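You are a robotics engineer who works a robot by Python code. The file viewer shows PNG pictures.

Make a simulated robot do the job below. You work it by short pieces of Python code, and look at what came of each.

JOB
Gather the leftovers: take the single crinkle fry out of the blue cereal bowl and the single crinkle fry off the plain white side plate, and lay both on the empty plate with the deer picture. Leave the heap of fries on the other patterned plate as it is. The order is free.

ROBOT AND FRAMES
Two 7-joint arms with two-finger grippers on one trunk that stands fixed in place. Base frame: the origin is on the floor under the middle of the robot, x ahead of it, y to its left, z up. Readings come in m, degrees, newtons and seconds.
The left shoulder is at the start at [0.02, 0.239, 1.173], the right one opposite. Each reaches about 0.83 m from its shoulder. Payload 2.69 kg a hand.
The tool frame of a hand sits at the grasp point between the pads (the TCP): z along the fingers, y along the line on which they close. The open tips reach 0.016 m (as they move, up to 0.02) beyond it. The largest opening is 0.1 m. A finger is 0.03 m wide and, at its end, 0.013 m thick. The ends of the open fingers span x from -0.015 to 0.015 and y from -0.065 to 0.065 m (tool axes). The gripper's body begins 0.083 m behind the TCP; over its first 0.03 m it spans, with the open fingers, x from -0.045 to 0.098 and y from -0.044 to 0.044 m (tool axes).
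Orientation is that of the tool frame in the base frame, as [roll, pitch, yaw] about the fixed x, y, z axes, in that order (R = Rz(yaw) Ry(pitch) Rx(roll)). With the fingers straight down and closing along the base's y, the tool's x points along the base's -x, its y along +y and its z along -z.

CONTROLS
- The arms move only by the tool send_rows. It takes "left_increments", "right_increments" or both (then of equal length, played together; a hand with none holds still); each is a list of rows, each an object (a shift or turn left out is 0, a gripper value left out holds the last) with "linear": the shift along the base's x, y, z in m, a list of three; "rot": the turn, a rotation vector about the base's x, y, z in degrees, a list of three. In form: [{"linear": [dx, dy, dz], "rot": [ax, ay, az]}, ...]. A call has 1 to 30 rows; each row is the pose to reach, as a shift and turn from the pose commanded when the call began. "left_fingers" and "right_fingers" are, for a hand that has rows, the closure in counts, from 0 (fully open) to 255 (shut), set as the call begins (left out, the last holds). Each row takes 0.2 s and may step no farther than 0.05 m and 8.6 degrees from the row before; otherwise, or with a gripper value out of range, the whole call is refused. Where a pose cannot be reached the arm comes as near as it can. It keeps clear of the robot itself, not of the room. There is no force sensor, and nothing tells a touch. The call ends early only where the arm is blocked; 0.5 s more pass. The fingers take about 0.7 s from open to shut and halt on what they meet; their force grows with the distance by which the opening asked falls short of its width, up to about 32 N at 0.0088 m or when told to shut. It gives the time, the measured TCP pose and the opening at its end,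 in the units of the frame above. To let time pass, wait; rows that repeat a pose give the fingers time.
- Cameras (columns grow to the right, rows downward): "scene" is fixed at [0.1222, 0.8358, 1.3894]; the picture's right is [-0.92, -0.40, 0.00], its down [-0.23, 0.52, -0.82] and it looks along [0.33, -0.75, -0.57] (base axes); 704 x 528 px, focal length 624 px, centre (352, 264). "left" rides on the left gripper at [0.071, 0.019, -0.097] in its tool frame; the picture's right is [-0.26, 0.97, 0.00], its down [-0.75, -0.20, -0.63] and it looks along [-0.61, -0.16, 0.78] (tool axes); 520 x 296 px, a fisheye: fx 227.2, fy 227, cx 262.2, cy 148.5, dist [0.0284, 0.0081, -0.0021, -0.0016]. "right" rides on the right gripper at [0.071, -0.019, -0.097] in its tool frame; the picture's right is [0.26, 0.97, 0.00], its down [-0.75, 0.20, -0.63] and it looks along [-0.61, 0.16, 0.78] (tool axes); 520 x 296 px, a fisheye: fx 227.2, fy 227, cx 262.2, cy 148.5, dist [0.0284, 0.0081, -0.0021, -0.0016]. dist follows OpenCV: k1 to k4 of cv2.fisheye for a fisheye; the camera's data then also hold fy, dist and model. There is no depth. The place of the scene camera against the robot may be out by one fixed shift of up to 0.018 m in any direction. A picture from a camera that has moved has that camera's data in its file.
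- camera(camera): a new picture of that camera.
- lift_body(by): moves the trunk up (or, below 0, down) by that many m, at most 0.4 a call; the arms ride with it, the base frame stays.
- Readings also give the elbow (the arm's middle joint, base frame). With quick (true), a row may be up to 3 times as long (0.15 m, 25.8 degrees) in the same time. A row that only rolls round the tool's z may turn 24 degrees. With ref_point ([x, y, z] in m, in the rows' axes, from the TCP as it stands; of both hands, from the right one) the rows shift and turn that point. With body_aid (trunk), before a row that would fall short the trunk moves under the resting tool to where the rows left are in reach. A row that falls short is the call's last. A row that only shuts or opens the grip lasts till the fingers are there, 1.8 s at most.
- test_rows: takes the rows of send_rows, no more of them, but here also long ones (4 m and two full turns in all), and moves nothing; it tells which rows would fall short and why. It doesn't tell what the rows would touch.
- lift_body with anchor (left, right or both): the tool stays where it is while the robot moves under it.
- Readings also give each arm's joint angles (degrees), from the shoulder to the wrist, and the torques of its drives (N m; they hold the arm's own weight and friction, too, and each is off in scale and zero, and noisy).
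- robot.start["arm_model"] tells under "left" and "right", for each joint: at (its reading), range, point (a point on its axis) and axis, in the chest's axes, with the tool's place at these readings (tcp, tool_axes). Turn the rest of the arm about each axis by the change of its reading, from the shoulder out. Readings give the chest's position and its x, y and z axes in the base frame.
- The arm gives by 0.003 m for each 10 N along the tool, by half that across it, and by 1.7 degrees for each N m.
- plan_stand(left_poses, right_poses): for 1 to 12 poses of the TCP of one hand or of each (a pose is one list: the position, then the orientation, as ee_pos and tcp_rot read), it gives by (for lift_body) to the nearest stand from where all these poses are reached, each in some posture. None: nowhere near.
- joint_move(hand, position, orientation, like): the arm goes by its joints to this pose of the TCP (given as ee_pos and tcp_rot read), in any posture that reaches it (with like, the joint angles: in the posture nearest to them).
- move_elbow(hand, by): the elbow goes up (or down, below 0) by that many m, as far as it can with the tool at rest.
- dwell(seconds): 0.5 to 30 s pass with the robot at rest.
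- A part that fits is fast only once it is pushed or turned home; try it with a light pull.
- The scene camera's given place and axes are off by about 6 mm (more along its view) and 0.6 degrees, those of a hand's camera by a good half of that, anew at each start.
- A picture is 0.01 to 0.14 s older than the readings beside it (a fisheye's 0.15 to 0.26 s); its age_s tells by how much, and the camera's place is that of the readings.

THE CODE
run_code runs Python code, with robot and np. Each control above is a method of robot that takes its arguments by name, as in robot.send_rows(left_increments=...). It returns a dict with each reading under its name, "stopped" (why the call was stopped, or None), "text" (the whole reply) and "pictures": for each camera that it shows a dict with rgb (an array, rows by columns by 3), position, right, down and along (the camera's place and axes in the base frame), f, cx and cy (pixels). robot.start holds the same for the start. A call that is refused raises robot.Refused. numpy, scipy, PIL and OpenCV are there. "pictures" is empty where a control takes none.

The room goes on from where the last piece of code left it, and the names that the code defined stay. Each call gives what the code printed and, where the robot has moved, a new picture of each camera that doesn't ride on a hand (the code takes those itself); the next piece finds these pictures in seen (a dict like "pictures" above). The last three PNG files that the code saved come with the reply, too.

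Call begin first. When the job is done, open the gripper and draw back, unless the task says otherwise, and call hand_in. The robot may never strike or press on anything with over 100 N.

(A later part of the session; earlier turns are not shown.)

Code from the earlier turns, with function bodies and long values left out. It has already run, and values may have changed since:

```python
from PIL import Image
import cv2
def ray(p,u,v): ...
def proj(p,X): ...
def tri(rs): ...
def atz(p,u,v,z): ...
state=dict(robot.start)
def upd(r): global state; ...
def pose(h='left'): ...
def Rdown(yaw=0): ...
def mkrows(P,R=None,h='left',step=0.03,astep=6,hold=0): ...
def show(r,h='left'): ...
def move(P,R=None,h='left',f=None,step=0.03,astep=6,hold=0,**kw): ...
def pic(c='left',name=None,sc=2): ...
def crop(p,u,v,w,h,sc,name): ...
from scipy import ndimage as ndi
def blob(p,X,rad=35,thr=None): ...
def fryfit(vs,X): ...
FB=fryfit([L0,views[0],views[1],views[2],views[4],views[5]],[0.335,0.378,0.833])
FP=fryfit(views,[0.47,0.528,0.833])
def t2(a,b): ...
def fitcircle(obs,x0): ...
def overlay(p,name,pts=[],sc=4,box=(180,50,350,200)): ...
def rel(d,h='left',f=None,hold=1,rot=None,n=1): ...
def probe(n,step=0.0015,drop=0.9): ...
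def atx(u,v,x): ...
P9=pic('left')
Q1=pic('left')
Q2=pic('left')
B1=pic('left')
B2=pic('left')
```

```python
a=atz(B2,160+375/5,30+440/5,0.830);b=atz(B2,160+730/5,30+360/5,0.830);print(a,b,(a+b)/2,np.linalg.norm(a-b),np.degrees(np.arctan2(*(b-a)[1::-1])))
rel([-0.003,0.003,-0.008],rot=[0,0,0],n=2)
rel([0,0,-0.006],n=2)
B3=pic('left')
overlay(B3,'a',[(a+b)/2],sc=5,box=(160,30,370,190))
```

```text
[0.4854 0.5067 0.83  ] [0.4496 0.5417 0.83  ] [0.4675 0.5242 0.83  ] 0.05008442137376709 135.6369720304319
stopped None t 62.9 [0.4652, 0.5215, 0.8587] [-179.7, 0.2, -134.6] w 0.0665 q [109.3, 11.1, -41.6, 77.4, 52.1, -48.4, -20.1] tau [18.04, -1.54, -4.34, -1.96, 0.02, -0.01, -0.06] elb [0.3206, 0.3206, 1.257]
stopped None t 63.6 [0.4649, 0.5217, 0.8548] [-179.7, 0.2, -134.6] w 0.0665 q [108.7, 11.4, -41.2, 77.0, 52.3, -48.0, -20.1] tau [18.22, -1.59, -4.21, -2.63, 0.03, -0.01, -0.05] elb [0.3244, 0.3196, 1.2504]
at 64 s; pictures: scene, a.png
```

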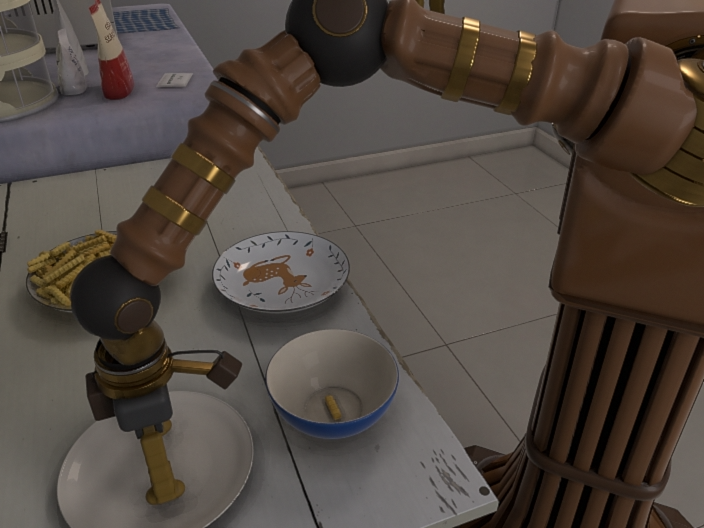

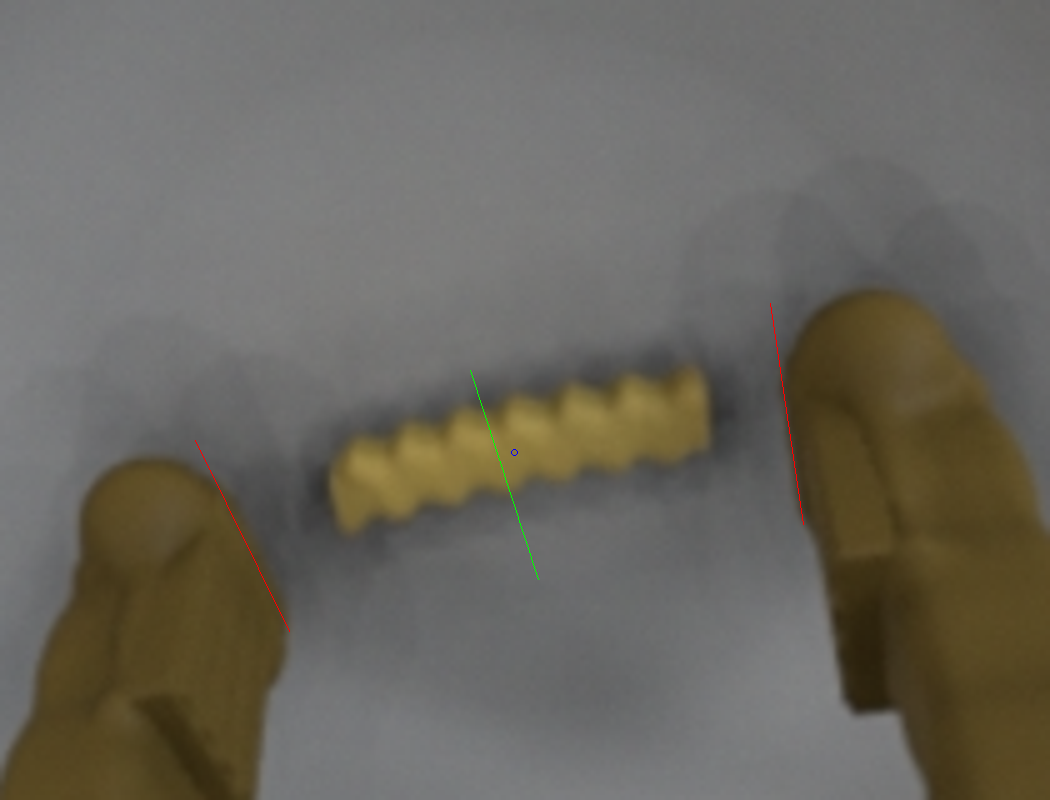

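```python
rel([0,0,-0.004],f=105)
probe(7,drop=0.9)
B4=pic('left')
overlay(B4,'a',[(a+b)/2],sc=5,box=(160,30,370,190))
```

```text
stopped None t 64.2 [0.4649, 0.5216, 0.8502] [-179.7, 0.0, -134.6] w 0.0582 q [108.0, 11.4, -41.0, 76.6, 52.3, -47.8, -19.8] tau [18.28, -1.33, -4.48, -2.45, -0.04, 0.03, 0.0] elb [0.3243, 0.323, 1.2458]
stopped None t 64.7 [0.4658, 0.5225, 0.8477] [-179.7, 0.0, -134.6] w 0.0582 q [107.8, 11.6, -40.8, 76.4, 52.3, -47.7, -19.9] tau [18.23, -1.44, -4.45, -2.65, -0.02, 0.01, -0.02] elb [0.324, 0.3208, 1.2464]
stopped None t 65.3 [0.4653, 0.5245, 0.8469] [-179.7, 0.0, -134.6] w 0.0582 q [107.6, 11.7, -40.7, 76.3, 52.3, -47.6, -19.9] tau [18.34, -1.39, -4.38, -2.61, 0.01, -0.01, 0.0] elb [0.3221, 0.325, 1.2443]
stopped None t 65.7 [0.4653, 0.5246, 0.8465] [-179.7, 0.0, -134.6] w 0.0582 q [107.5, 11.7, -40.7, 76.2, 52.3, -47.5, -19.9] tau [17.45, -1.75, -4.2, -2.31, -0.11, -0.04, 0.05] elb [0.3221, 0.325, 1.2443]
stopped None t 66.2 [0.4653, 0.5246, 0.8464] [-179.9, 0.0, -134.6] w 0.0582 q [107.4, 11.7, -40.7, 76.1, 52.3, -47.5, -19.7] tau [16.15, -1.45, -4.29, -2.09, -0.08, 0.03, 0.05] elb [0.3243, 0.3224, 1.2426]
touch
at 66 s; pictures: scene, a.png
```

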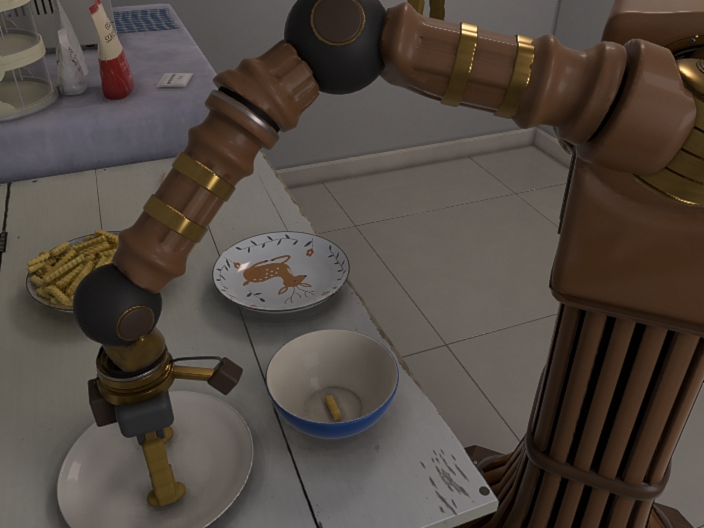

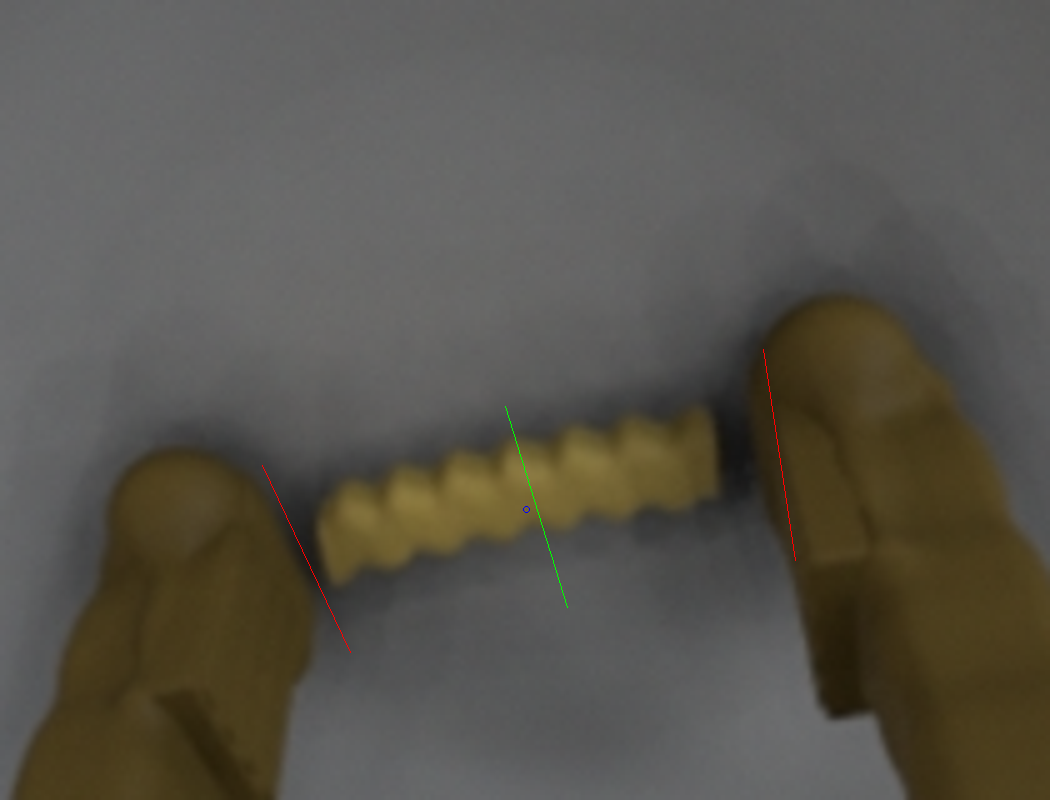

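```python
rel([0,0,0.0015])
rel([0,0,0.0002],f=138,hold=0,n=4)
B5=pic('left')
overlay(B5,'a',[],sc=5,box=(160,30,370,190))
rel([0,0,0.012],n=3)
B6=pic('left')
overlay(B6,'b',[],sc=5,box=(160,30,370,190))
```

```text
stopped None t 67.4 [0.4653, 0.5246, 0.8464] [-179.9, 0.0, -134.6] w 0.0582 q [107.4, 11.6, -40.7, 76.1, 52.2, -47.6, -19.7] tau [17.65, -1.3, -4.24, -1.7, -0.1, 0.02, -0.03] elb [0.3243, 0.3224, 1.2426]
stopped None t 68.7 [0.4638, 0.5228, 0.8471] [-179.7, 0.2, -134.6] w 0.0493 q [107.7, 11.8, -40.6, 76.5, 52.3, -47.2, -20.1] tau [17.49, -2.31, -3.36, -1.93, 0.15, -0.33, 0.04] elb [0.3245, 0.3243, 1.2464]
stopped None t 69.9 [0.4664, 0.5226, 0.8582] [-179.6, 0.0, -134.5] w 0.0493 q [109.2, 11.4, -41.2, 77.0, 51.5, -48.2, -19.6] tau [18.15, -1.55, -4.86, -2.74, -0.15, -0.19, 0.04] elb [0.3231, 0.3226, 1.2543]
at 70 s; pictures: scene, a.png, b.png
```

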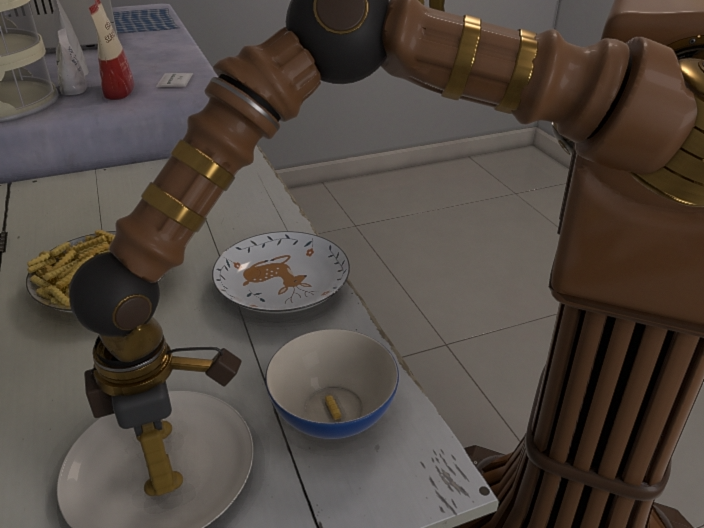

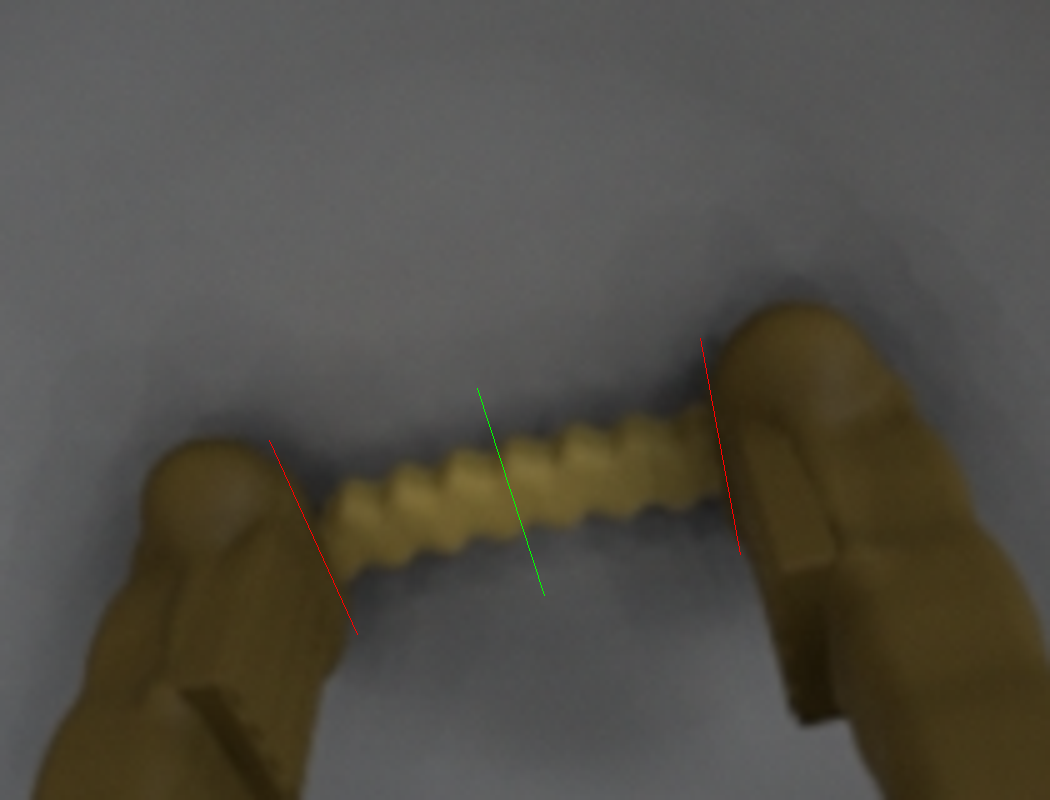

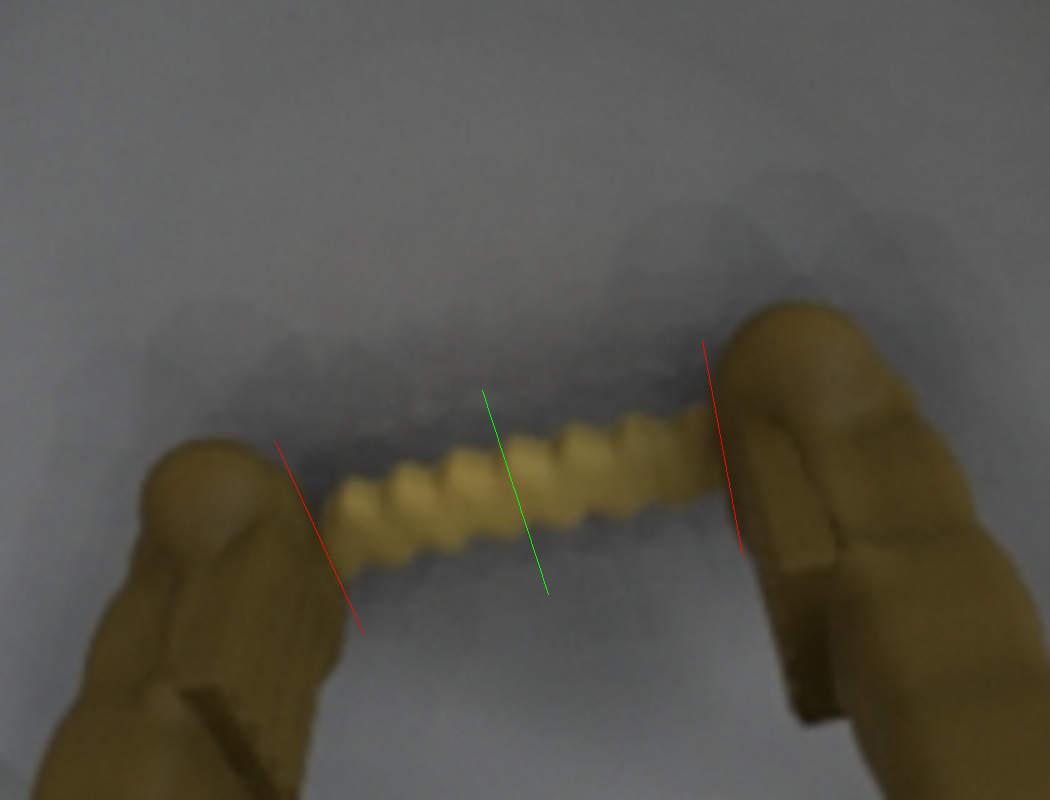

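```python
r=upd(robot.dwell(seconds=4));show(r)
B7=pic('left')
overlay(B7,'a',[],sc=5,box=(160,30,370,190))
DC=np.array([0.511,0.1735])
for y in (45.4,0,-45):
    print(y,robot.test_rows(left_increments=mkrows([0.52,0.185,0.92],Rdown(y)))['text'])
```

```text
stopped None t 73.9 [0.4665, 0.5221, 0.858] [-179.7, -0.1, -134.5] w 0.0454 q [109.0, 11.3, -41.3, 76.9, 51.4, -48.4, -19.4] tau [18.81, -2.01, -4.62, -2.41, -0.05, -0.08, 0.01] elb [0.3234, 0.3218, 1.2543]
45.4 every row is in reach
0 every row is in reach
-45 every row is in reach
at 74 s; pictures: scene, a.png
```

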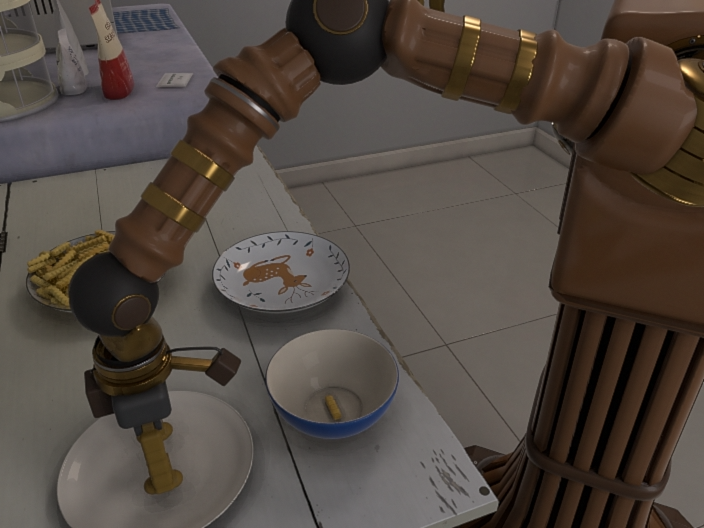

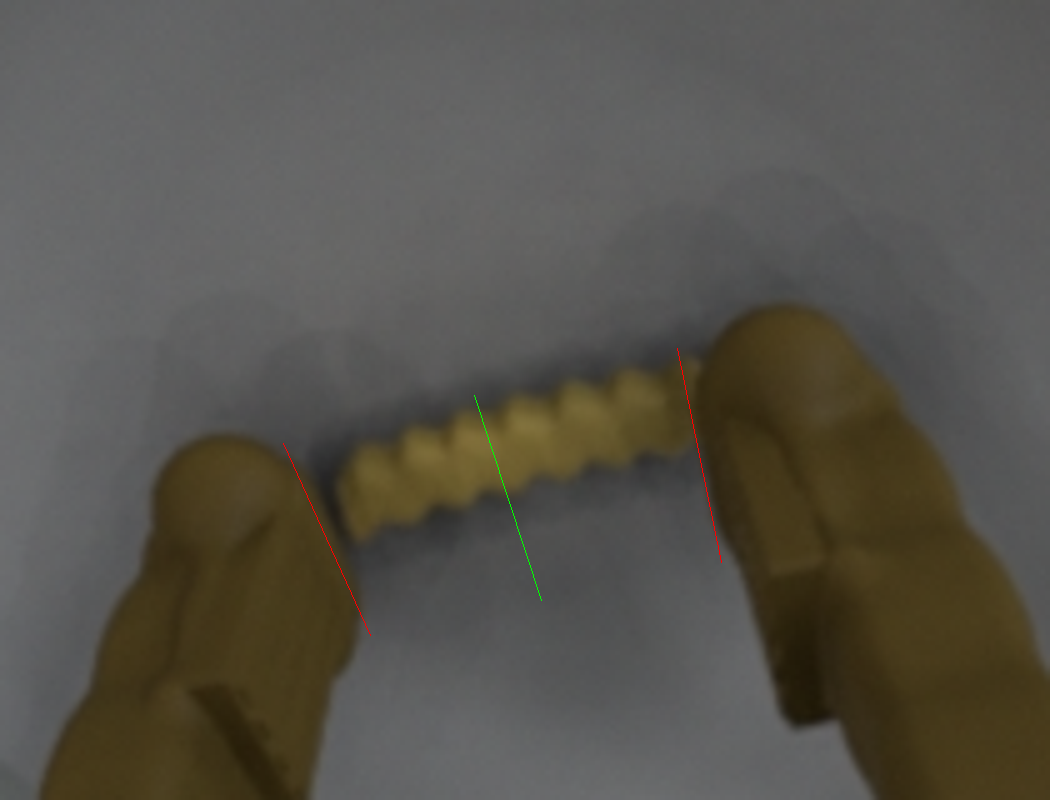

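```python
rel([0,0,0.0002],f=100,hold=0,n=4)
C1=pic('left')
overlay(C1,'a',[],sc=5,box=(160,30,370,190))
def frypose(p,z,box=(215,90,312,150),thr=30):
    im=p['rgb'].astype(float); yl=(im[...,0]+im[...,1])/2-im[...,2]
    m=np.zeros(yl.shape,bool); m[box[1]:box[3],box[0]:box[2]]=True; m&=yl>thr
    lab,n=ndi.label(m); c0=np.array([(box[0]+box[2])/2,(box[1]+box[3])/2])
    yy,xx=np.mgrid[:m.shape[0],:m.shape[1]]
    i=min(range(1,n+1),key=lambda i:np.hypot(xx[lab==i].mean()-c0[0],yy[lab==i].mean()-c0[1])+(100 if (lab==i).sum()<100 else 0))
    W=np.array([atz(p,u,v,z) for u,v in zip(xx[lab==i],yy[lab==i])])[:,:2]
    c=W.mean(0);w,V=np.linalg.eigh(np.cov((W-c).T));a=V[:,1]
    s=(W-c)@a; c=c+a*(s.max()+s.min())/2
    P,R=pose(); az=np.degrees(np.arctan2(a[1],a[0]))%180
    print('fry',c,'az',round(az,1),'len',round(s.max()-s.min(),4),'in tool',R.inv().apply([*(c-P[:2]),0]),'closing az',round(np.degrees(np.arctan2(*R.apply([0,1,0])[1::-1]))%180,1))
    return c,az
frypose(C1,0.830)
```

```text
stopped None t 75.0 [0.4663, 0.5223, 0.8577] [-179.6, 0.2, -134.6] w 0.0606 q [109.2, 11.3, -41.1, 77.3, 51.6, -47.8, -19.8] tau [18.58, -2.01, -4.5, -2.64, -0.07, -0.08, 0.02] elb [0.3213, 0.3189, 1.2528]
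fry [0.4686 0.523 ] az 139.0 len 0.0504 in tool [-0.0021 -0.0011  0.    ] closing az 135.4
at 75 s; pictures: scene, a.png
```

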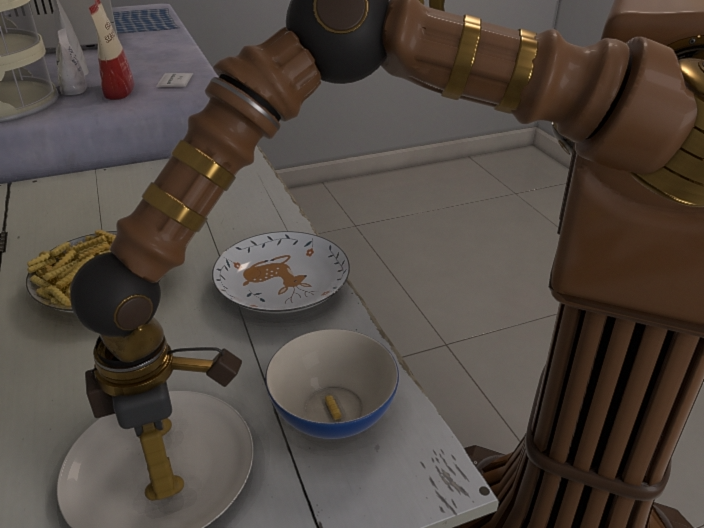

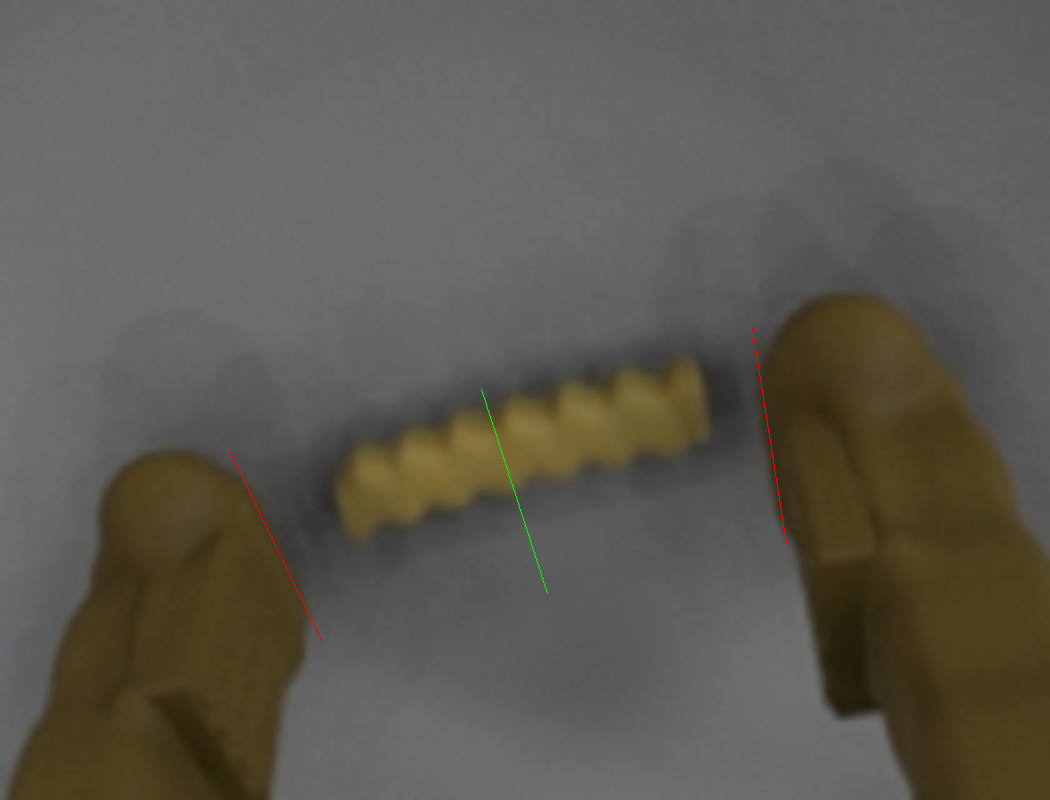

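```python
rel([0.0005,0.0005,-0.007],rot=[0,0,3.5],n=2,f=112)
probe(7,drop=0.9)
C2=pic('left')
overlay(C2,'a',[],sc=5,box=(160,30,370,190))
```

```text
stopped None t 75.9 [0.4658, 0.5225, 0.8514] [-180.0, 0.0, -131.4] w 0.0556 q [108.0, 11.3, -41.2, 76.5, 52.2, -48.0, -16.5] tau [18.34, -1.23, -4.43, -2.65, 0.04, 0.0, 0.04] elb [0.3226, 0.3221, 1.2458]
stopped None t 76.7 [0.4665, 0.5227, 0.8489] [-179.9, 0.0, -131.3] w 0.0556 q [107.1, 11.0, -41.8, 76.0, 53.6, -48.4, -17.0] tau [18.4, -1.27, -4.7, -2.23, -0.03, -0.11, 0.0] elb [0.3234, 0.3167, 1.2424]
stopped None t 77.4 [0.4656, 0.5227, 0.8474] [-179.9, 0.0, -131.3] w 0.0556 q [106.9, 10.9, -41.7, 76.0, 53.6, -48.3, -16.9] tau [18.62, -1.36, -4.71, -2.2, -0.08, -0.05, 0.0] elb [0.3257, 0.3211, 1.2455]
stopped None t 78.0 [0.4668, 0.5225, 0.8462] [-179.9, 0.0, -131.3] w 0.0556 q [106.8, 11.1, -41.6, 75.9, 53.6, -48.2, -16.9] tau [17.94, -1.41, -4.55, -2.45, -0.02, -0.01, 0.02] elb [0.3269, 0.3236, 1.2408]
stopped None t 78.4 [0.4668, 0.5226, 0.8461] [-180.0, 0.0, -131.3] w 0.0556 q [106.8, 11.1, -41.6, 75.8, 53.6, -48.2, -16.9] tau [17.3, -1.12, -4.47, -1.94, -0.1, -0.01, 0.03] elb [0.3269, 0.3236, 1.2408]
touch
at 78 s; pictures: scene, a.png
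```

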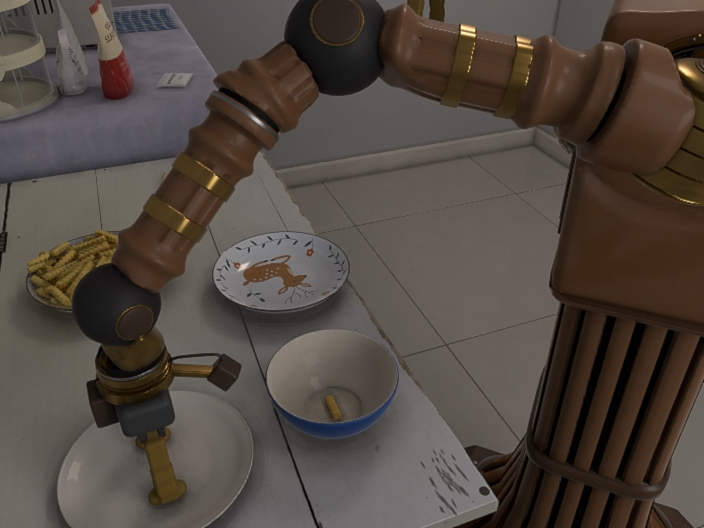

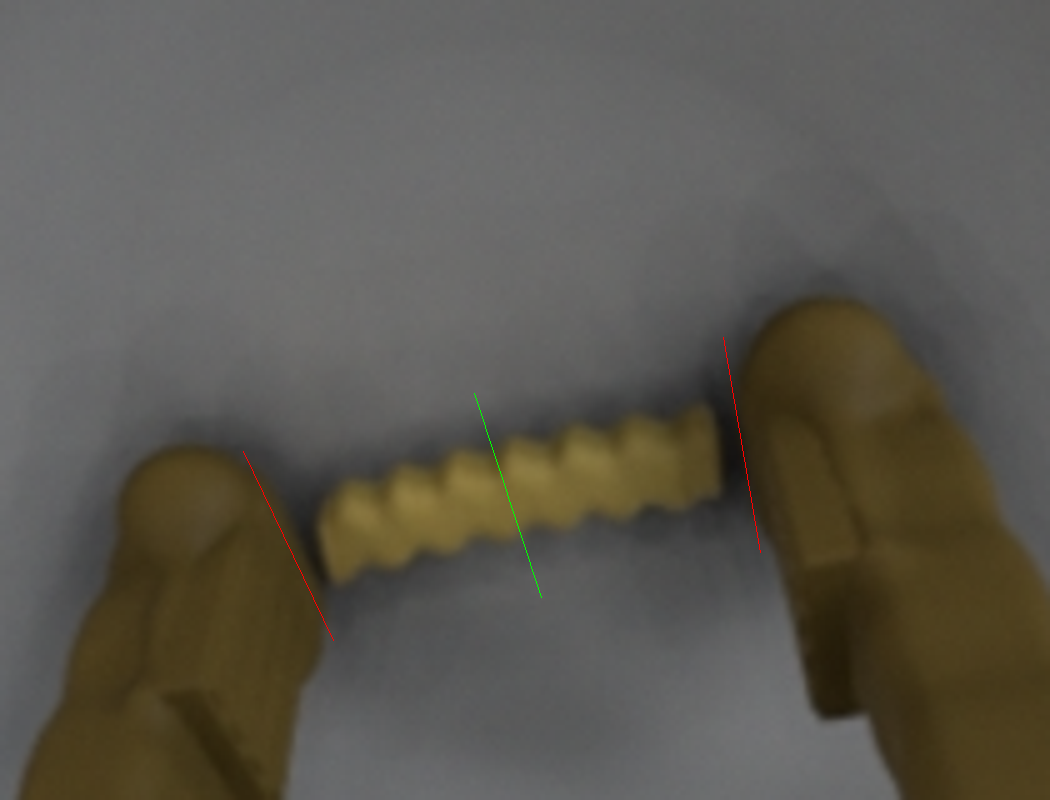

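```python
def strip(ps,name,box=(205,95,325,155),sc=4,cols=2):
    ims=[np.array(Image.fromarray(p['rgb']).crop(box).resize(((box[2]-box[0])*sc,(box[3]-box[1])*sc),Image.BICUBIC)) for p in ps]
    while len(ims)%cols: ims.append(np.zeros_like(ims[0]))
    Image.fromarray(np.vstack([np.hstack(ims[i:i+cols]) for i in range(0,len(ims),cols)])).save(name+'.png')
def shift(p,q,box):
    def g(p):
        im=p['rgb'].astype(np.float32); y=((im[...,0]+im[...,1])/2-im[...,2]); return np.ascontiguousarray(y[box[1]:box[3],box[0]:box[2]])
    W=np.eye(2,3,dtype=np.float32)
    try:
        _,W=cv2.findTransformECC(g(p),g(q),W,cv2.MOTION_TRANSLATION,(3,100,1e-5),None,1); return W[:,2].round(2)
    except Exception as e: return None
rel([0,0,-0.0002],f=129,hold=0,n=3)
ps=[pic('left')]
rel([0,0,0.007],n=2,hold=0)
for i in range(7):
    ps.append(pic('left')); print(state['time_s'],state['left_width'],shift(ps[0],ps[-1],(232,115,255,150)),shift(ps[0],ps[-1],(272,105,295,142)))
    if state['left_width']<0.047: break
    upd(robot.dwell(seconds=0.7))
strip(ps,'a')
```

```text
stopped None t 79.4 [0.4664, 0.523, 0.8462] [-179.9, -0.2, -131.3] w 0.0496 q [106.7, 11.3, -41.6, 75.6, 53.5, -48.6, -16.9] tau [16.46, -2.04, -3.14, -1.78, 0.16, -0.23, 0.06] elb [0.326, 0.3231, 1.2432]
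stopped None t 80.4 [0.4658, 0.5225, 0.8516] [-179.5, -0.2, -131.3] w 0.0496 q [107.6, 11.2, -41.7, 76.2, 53.2, -48.8, -17.0] tau [19.23, -1.99, -4.99, -2.06, -0.11, -0.17, 0.0] elb [0.3249, 0.3201, 1.247]
80.4 0.0496 [-0.01 -0.15] [ 0.12 -0.13]
81.1 0.0496 [-0.04 -0.14] [ 0.03 -0.13]
81.8 0.0496 [-0.02 -0.17] [ 0.07 -0.12]
82.5 0.0496 [-0.01 -0.12] [ 0.14 -0.13]
83.2 0.0496 [-0.02 -0.14] [ 0.08 -0.13]
83.9 0.0496 [-0.02 -0.14] [ 0.02 -0.14]
84.6 0.0496 [-0.   -0.17] [ 0.02 -0.1 ]
at 85 s; pictures: scene, a.png
```

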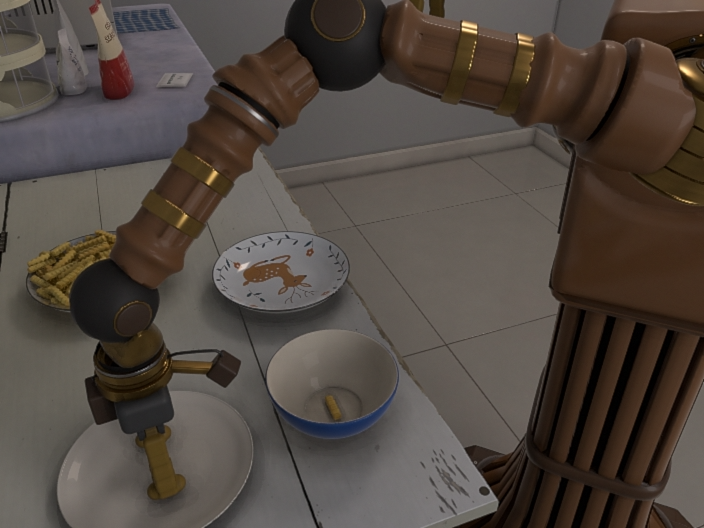

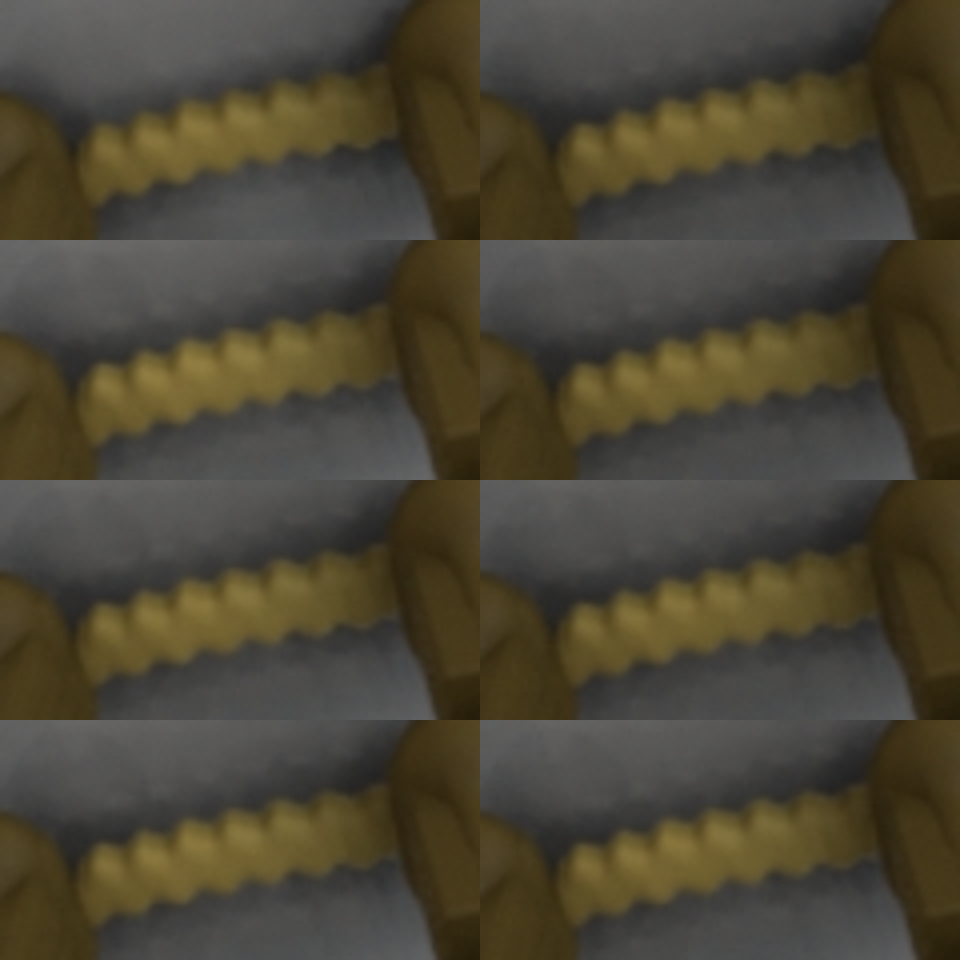

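```python
def path(wps,step=0.035):
    p0,_=pose(); pts=np.array([p0]+[np.array(w,float) for w in wps])
    s=np.r_[0,np.cumsum(np.linalg.norm(np.diff(pts,axis=0),axis=1))]
    n=int(np.ceil(s[-1]/step*1.3)); u=np.linspace(0,1,n+1)[1:]
    e=0.45*u+0.55*(3*u**2-2*u**3)
    Q=np.c_[[np.interp(e*s[-1],s,pts[:,k]) for k in range(3)]].T
    return [{'linear':(q-p0).tolist(),'rot':[0,0,0]} for q in Q]
rows=path([[0.467,0.515,0.885],[0.472,0.48,0.895],[0.516,0.215,0.895],[0.521,0.187,0.885],[0.521,0.185,0.858]])
print(len(rows)); t=robot.test_rows(left_increments=rows)['text'];print(t)
if 'every row' in t:
    r=upd(robot.send_rows(left_increments=rows));show(r)
    E1=pic('left','a'); print(shift(ps[0],E1,(232,115,255,150)))
```

```text
15
every row is in reach
stopped None t 88.7 [0.5219, 0.1848, 0.8579] [-179.7, -0.2, -131.2] w 0.0496 q [118.5, -15.1, -8.3, 85.4, 26.3, -34.7, 36.2] tau [19.17, 2.32, -1.86, -3.11, -0.12, 0.0, 0.04] elb [0.308, 0.1577, 1.2979]
[-0.09  0.08]
at 89 s; pictures: scene, a.png
```

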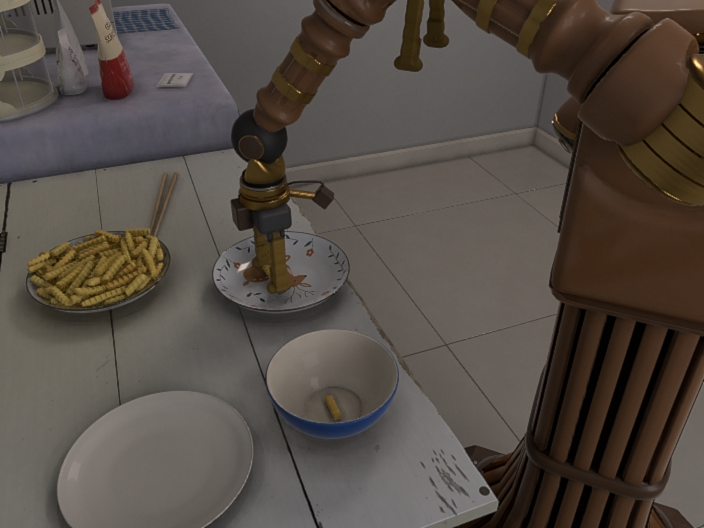

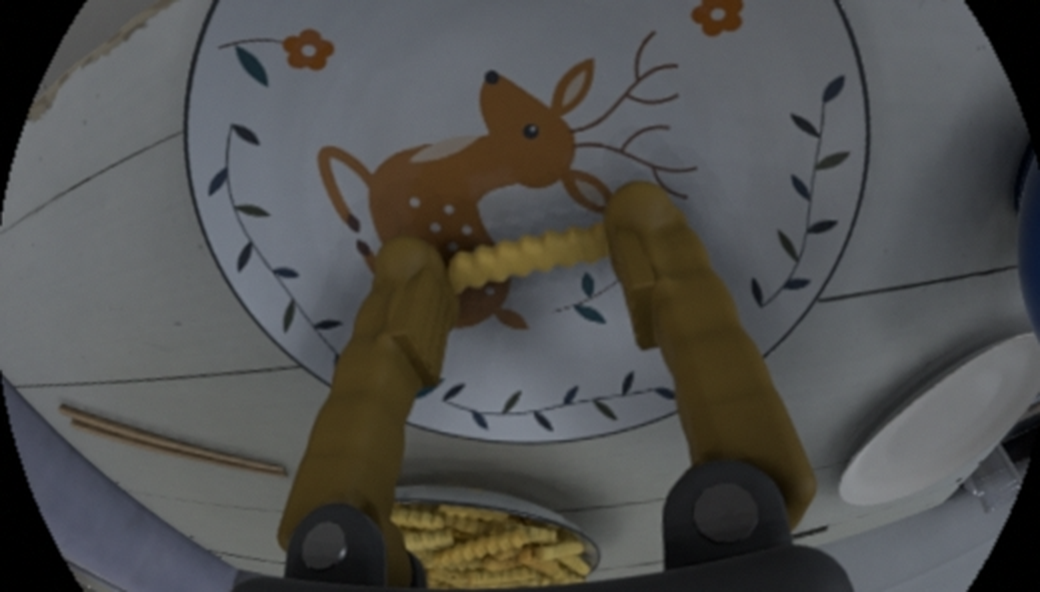

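```python
rel([0,0,-0.006],n=2,hold=0)
touched=probe(8,step=0.002,drop=0.8)
E2=pic('left','a')
```

```text
stopped None t 89.5 [0.5223, 0.1862, 0.8522] [-179.6, -0.2, -131.4] w 0.0496 q [117.6, -14.9, -8.3, 84.9, 26.3, -34.3, 36.1] tau [19.17, 2.03, -2.34, -3.21, -0.04, -0.02, 0.0] elb [0.3091, 0.1605, 1.2917]
stopped None t 90.1 [0.5229, 0.1854, 0.8505] [-179.6, -0.2, -131.4] w 0.0496 q [117.4, -14.9, -8.3, 84.8, 26.3, -34.1, 36.1] tau [19.18, 1.98, -2.06, -3.11, -0.01, 0.02, 0.02] elb [0.3112, 0.16, 1.2903]
stopped None t 90.7 [0.5216, 0.1851, 0.8488] [-179.6, -0.2, -131.4] w 0.0496 q [117.1, -14.9, -8.3, 84.7, 26.3, -33.9, 36.1] tau [18.81, 1.41, -2.04, -2.59, -0.05, 0.01, 0.0] elb [0.3102, 0.1604, 1.291]
stopped None t 91.2 [0.5215, 0.1851, 0.8487] [-179.6, -0.1, -131.4] w 0.0496 q [117.0, -14.9, -8.4, 84.7, 26.3, -33.9, 36.2] tau [16.92, 1.2, -2.0, -2.37, -0.1, -0.22, 0.06] elb [0.3102, 0.1596, 1.2901]
touch
at 91 s; pictures: scene, a.png
```

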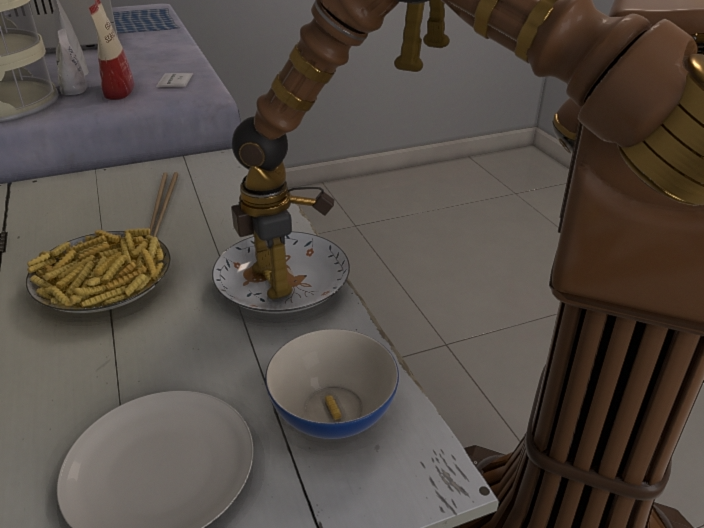

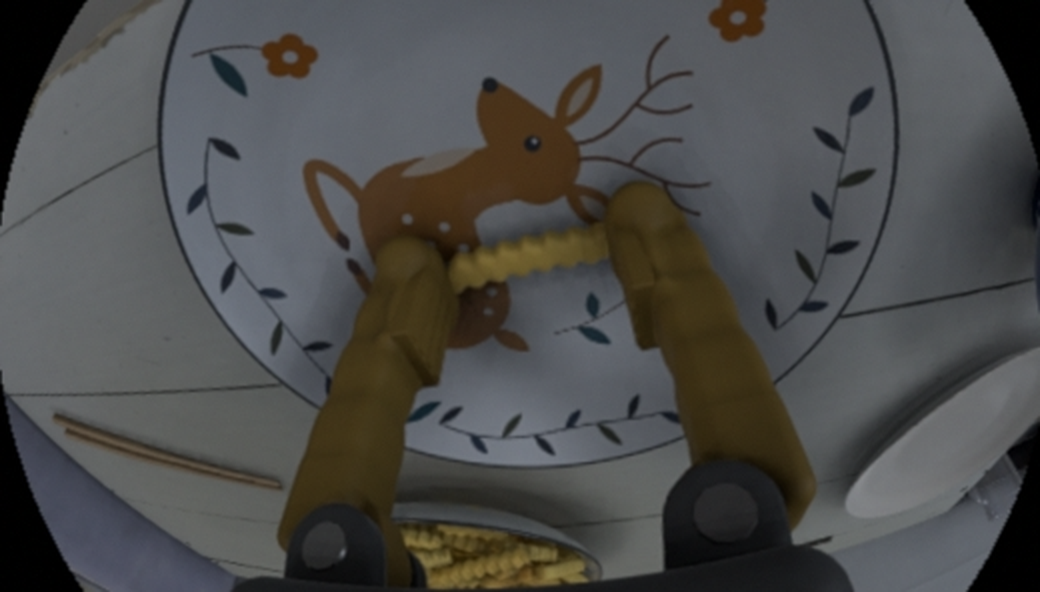

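```python
rel([0,0,0.0025],hold=0)
rel([0,0,0.0005],f=112,hold=0,n=4)
rel([0,0,0.06],n=6)
E3=pic('left','a')
F1=frypose(E3,0.831,box=(225,70,300,120),thr=35)
```

```text
stopped None t 91.8 [0.5215, 0.1851, 0.8486] [-179.7, -0.1, -131.4] w 0.0496 q [117.1, -15.0, -8.4, 84.7, 26.3, -34.0, 36.2] tau [19.2, 2.21, -1.65, -2.0, -0.01, -0.12, -0.01] elb [0.3137, 0.1607, 1.2917]
stopped None t 93.0 [0.5215, 0.1848, 0.8488] [-179.9, -0.3, -130.9] w 0.0562 q [117.2, -15.1, -8.5, 84.8, 26.4, -34.2, 36.6] tau [19.59, 1.79, -2.11, -2.97, -0.07, -0.08, 0.0] elb [0.3127, 0.1572, 1.2891]
stopped None t 94.7 [0.5207, 0.1863, 0.9083] [-179.8, -0.2, -130.9] w 0.0562 q [126.1, -13.9, -6.2, 88.1, 21.4, -38.8, 39.9] tau [19.44, 1.63, -2.31, -3.53, -0.1, -0.16, 0.01] elb [0.2921, 0.1663, 1.3351]
fry [0.5249 0.1865] az 139.9 len 0.052 in tool [-0.0029 -0.003   0.    ] closing az 139.1
at 95 s; pictures: scene, a.png
```

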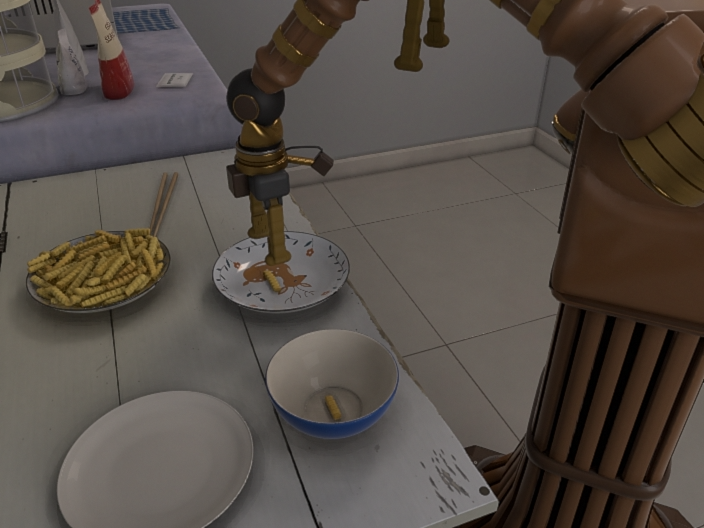

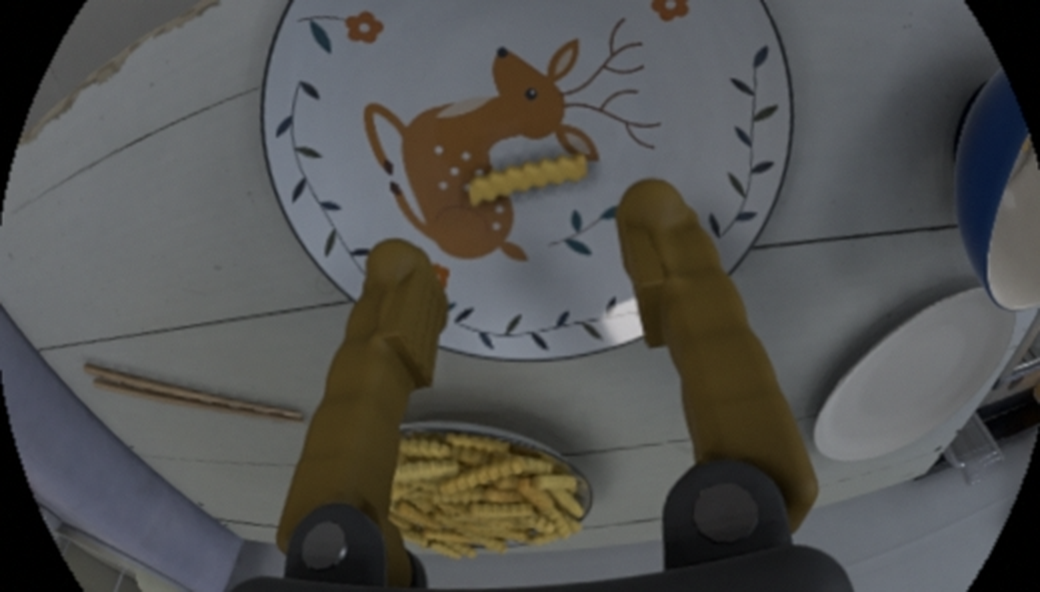

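```python
rel([0,0,0.04],n=2,hold=0)
print(robot.test_rows(left_increments=mkrows([0.334,0.374,0.95],Rdown(44.5)))['text'])
move([0.334,0.374,0.95],Rdown(44.5),f=150,hold=1); upd(robot.dwell(seconds=0.5))
G0=pic('left','a')
move([0.334,0.374,0.895],Rdown(44.5),hold=1,step=0.015); upd(robot.dwell(seconds=0.5))
G1=pic('left')
overlay(G1,'b',[FB],sc=5,box=(160,30,370,190))
frypose(G1,0.832,box=(235,70,295,110),thr=25)
```

```text
stopped None t 95.7 [0.5207, 0.1847, 0.9473] [-179.9, -0.2, -130.9] w 0.0562 q [131.3, -14.1, -6.2, 89.4, 21.0, -42.8, 40.2] tau [19.16, 1.85, -2.16, -3.85, -0.14, -0.16, 0.04] elb [0.2765, 0.1625, 1.3565]
every row is in reach
stopped None t 98.0 [0.3332, 0.3731, 0.9512] [-179.7, 0.3, -135.9] w 0.0411 q [150.3, 11.1, -22.1, 128.9, 7.8, -18.5, 12.3] tau [11.93, -3.47, -0.74, -1.78, -0.07, -0.18, 0.06] elb [0.1981, 0.3092, 1.4329]
stopped None t 99.9 [0.3346, 0.374, 0.893] [-179.9, 0.1, -135.4] w 0.0411 q [140.0, 15.5, -19.2, 126.6, 8.3, -10.2, 12.1] tau [13.1, -2.98, -0.1, -0.69, -0.05, -0.03, -0.03] elb [0.2417, 0.3347, 1.3895]
fry [0.3358 0.3767] az 135.3 len 0.0343 in tool [-0.003  0.001  0.   ] closing az 134.6
at 100 s; pictures: scene, a.png, b.png
```

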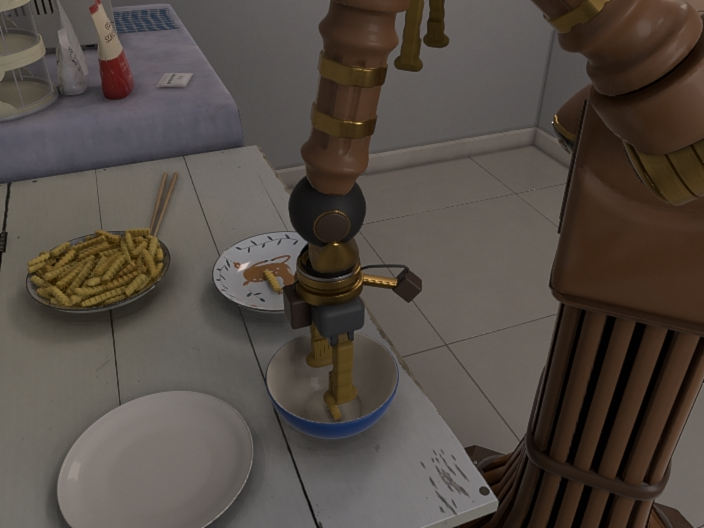

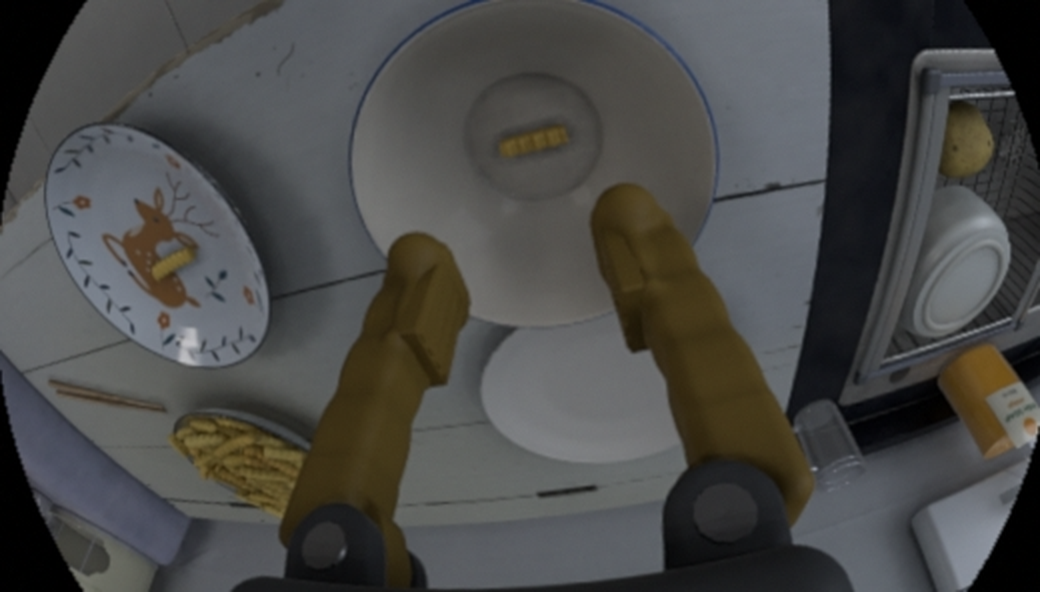

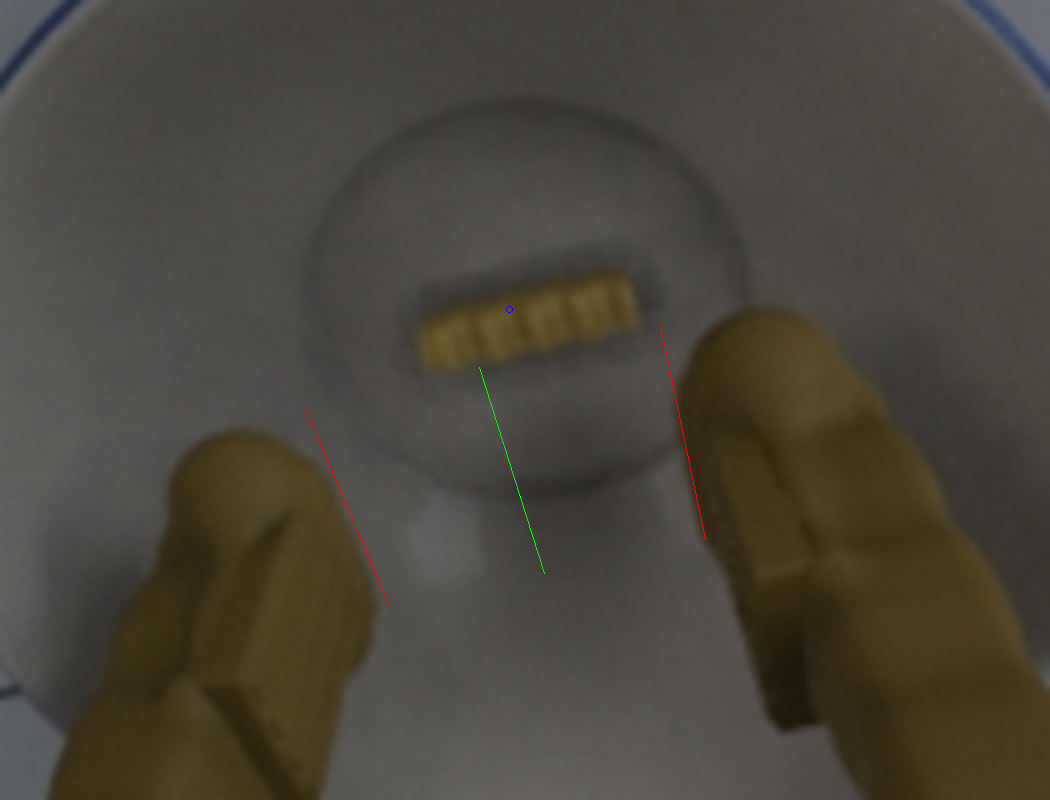

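```python
rel([0.0,0.001,-0.03],n=4); upd(robot.dwell(seconds=0.5))
G2=pic('left')
overlay(G2,'a',[FB],sc=6)
frypose(G2,0.832,box=(235,85,295,135),thr=25)
```

```text
stopped None t 101.6 [0.3363, 0.3738, 0.865] [-179.9, 0.1, -135.4] w 0.0411 q [134.6, 17.6, -17.3, 124.6, 8.3, -6.5, 11.9] tau [13.6, -2.86, -0.09, -0.86, -0.11, 0.02, -0.01] elb [0.2562, 0.3455, 1.3641]
fry [0.3345 0.3762] az 135.2 len 0.0342 in tool [-0.0003  0.003  -0.    ] closing az 134.6
at 102 s; pictures: scene, a.png
```

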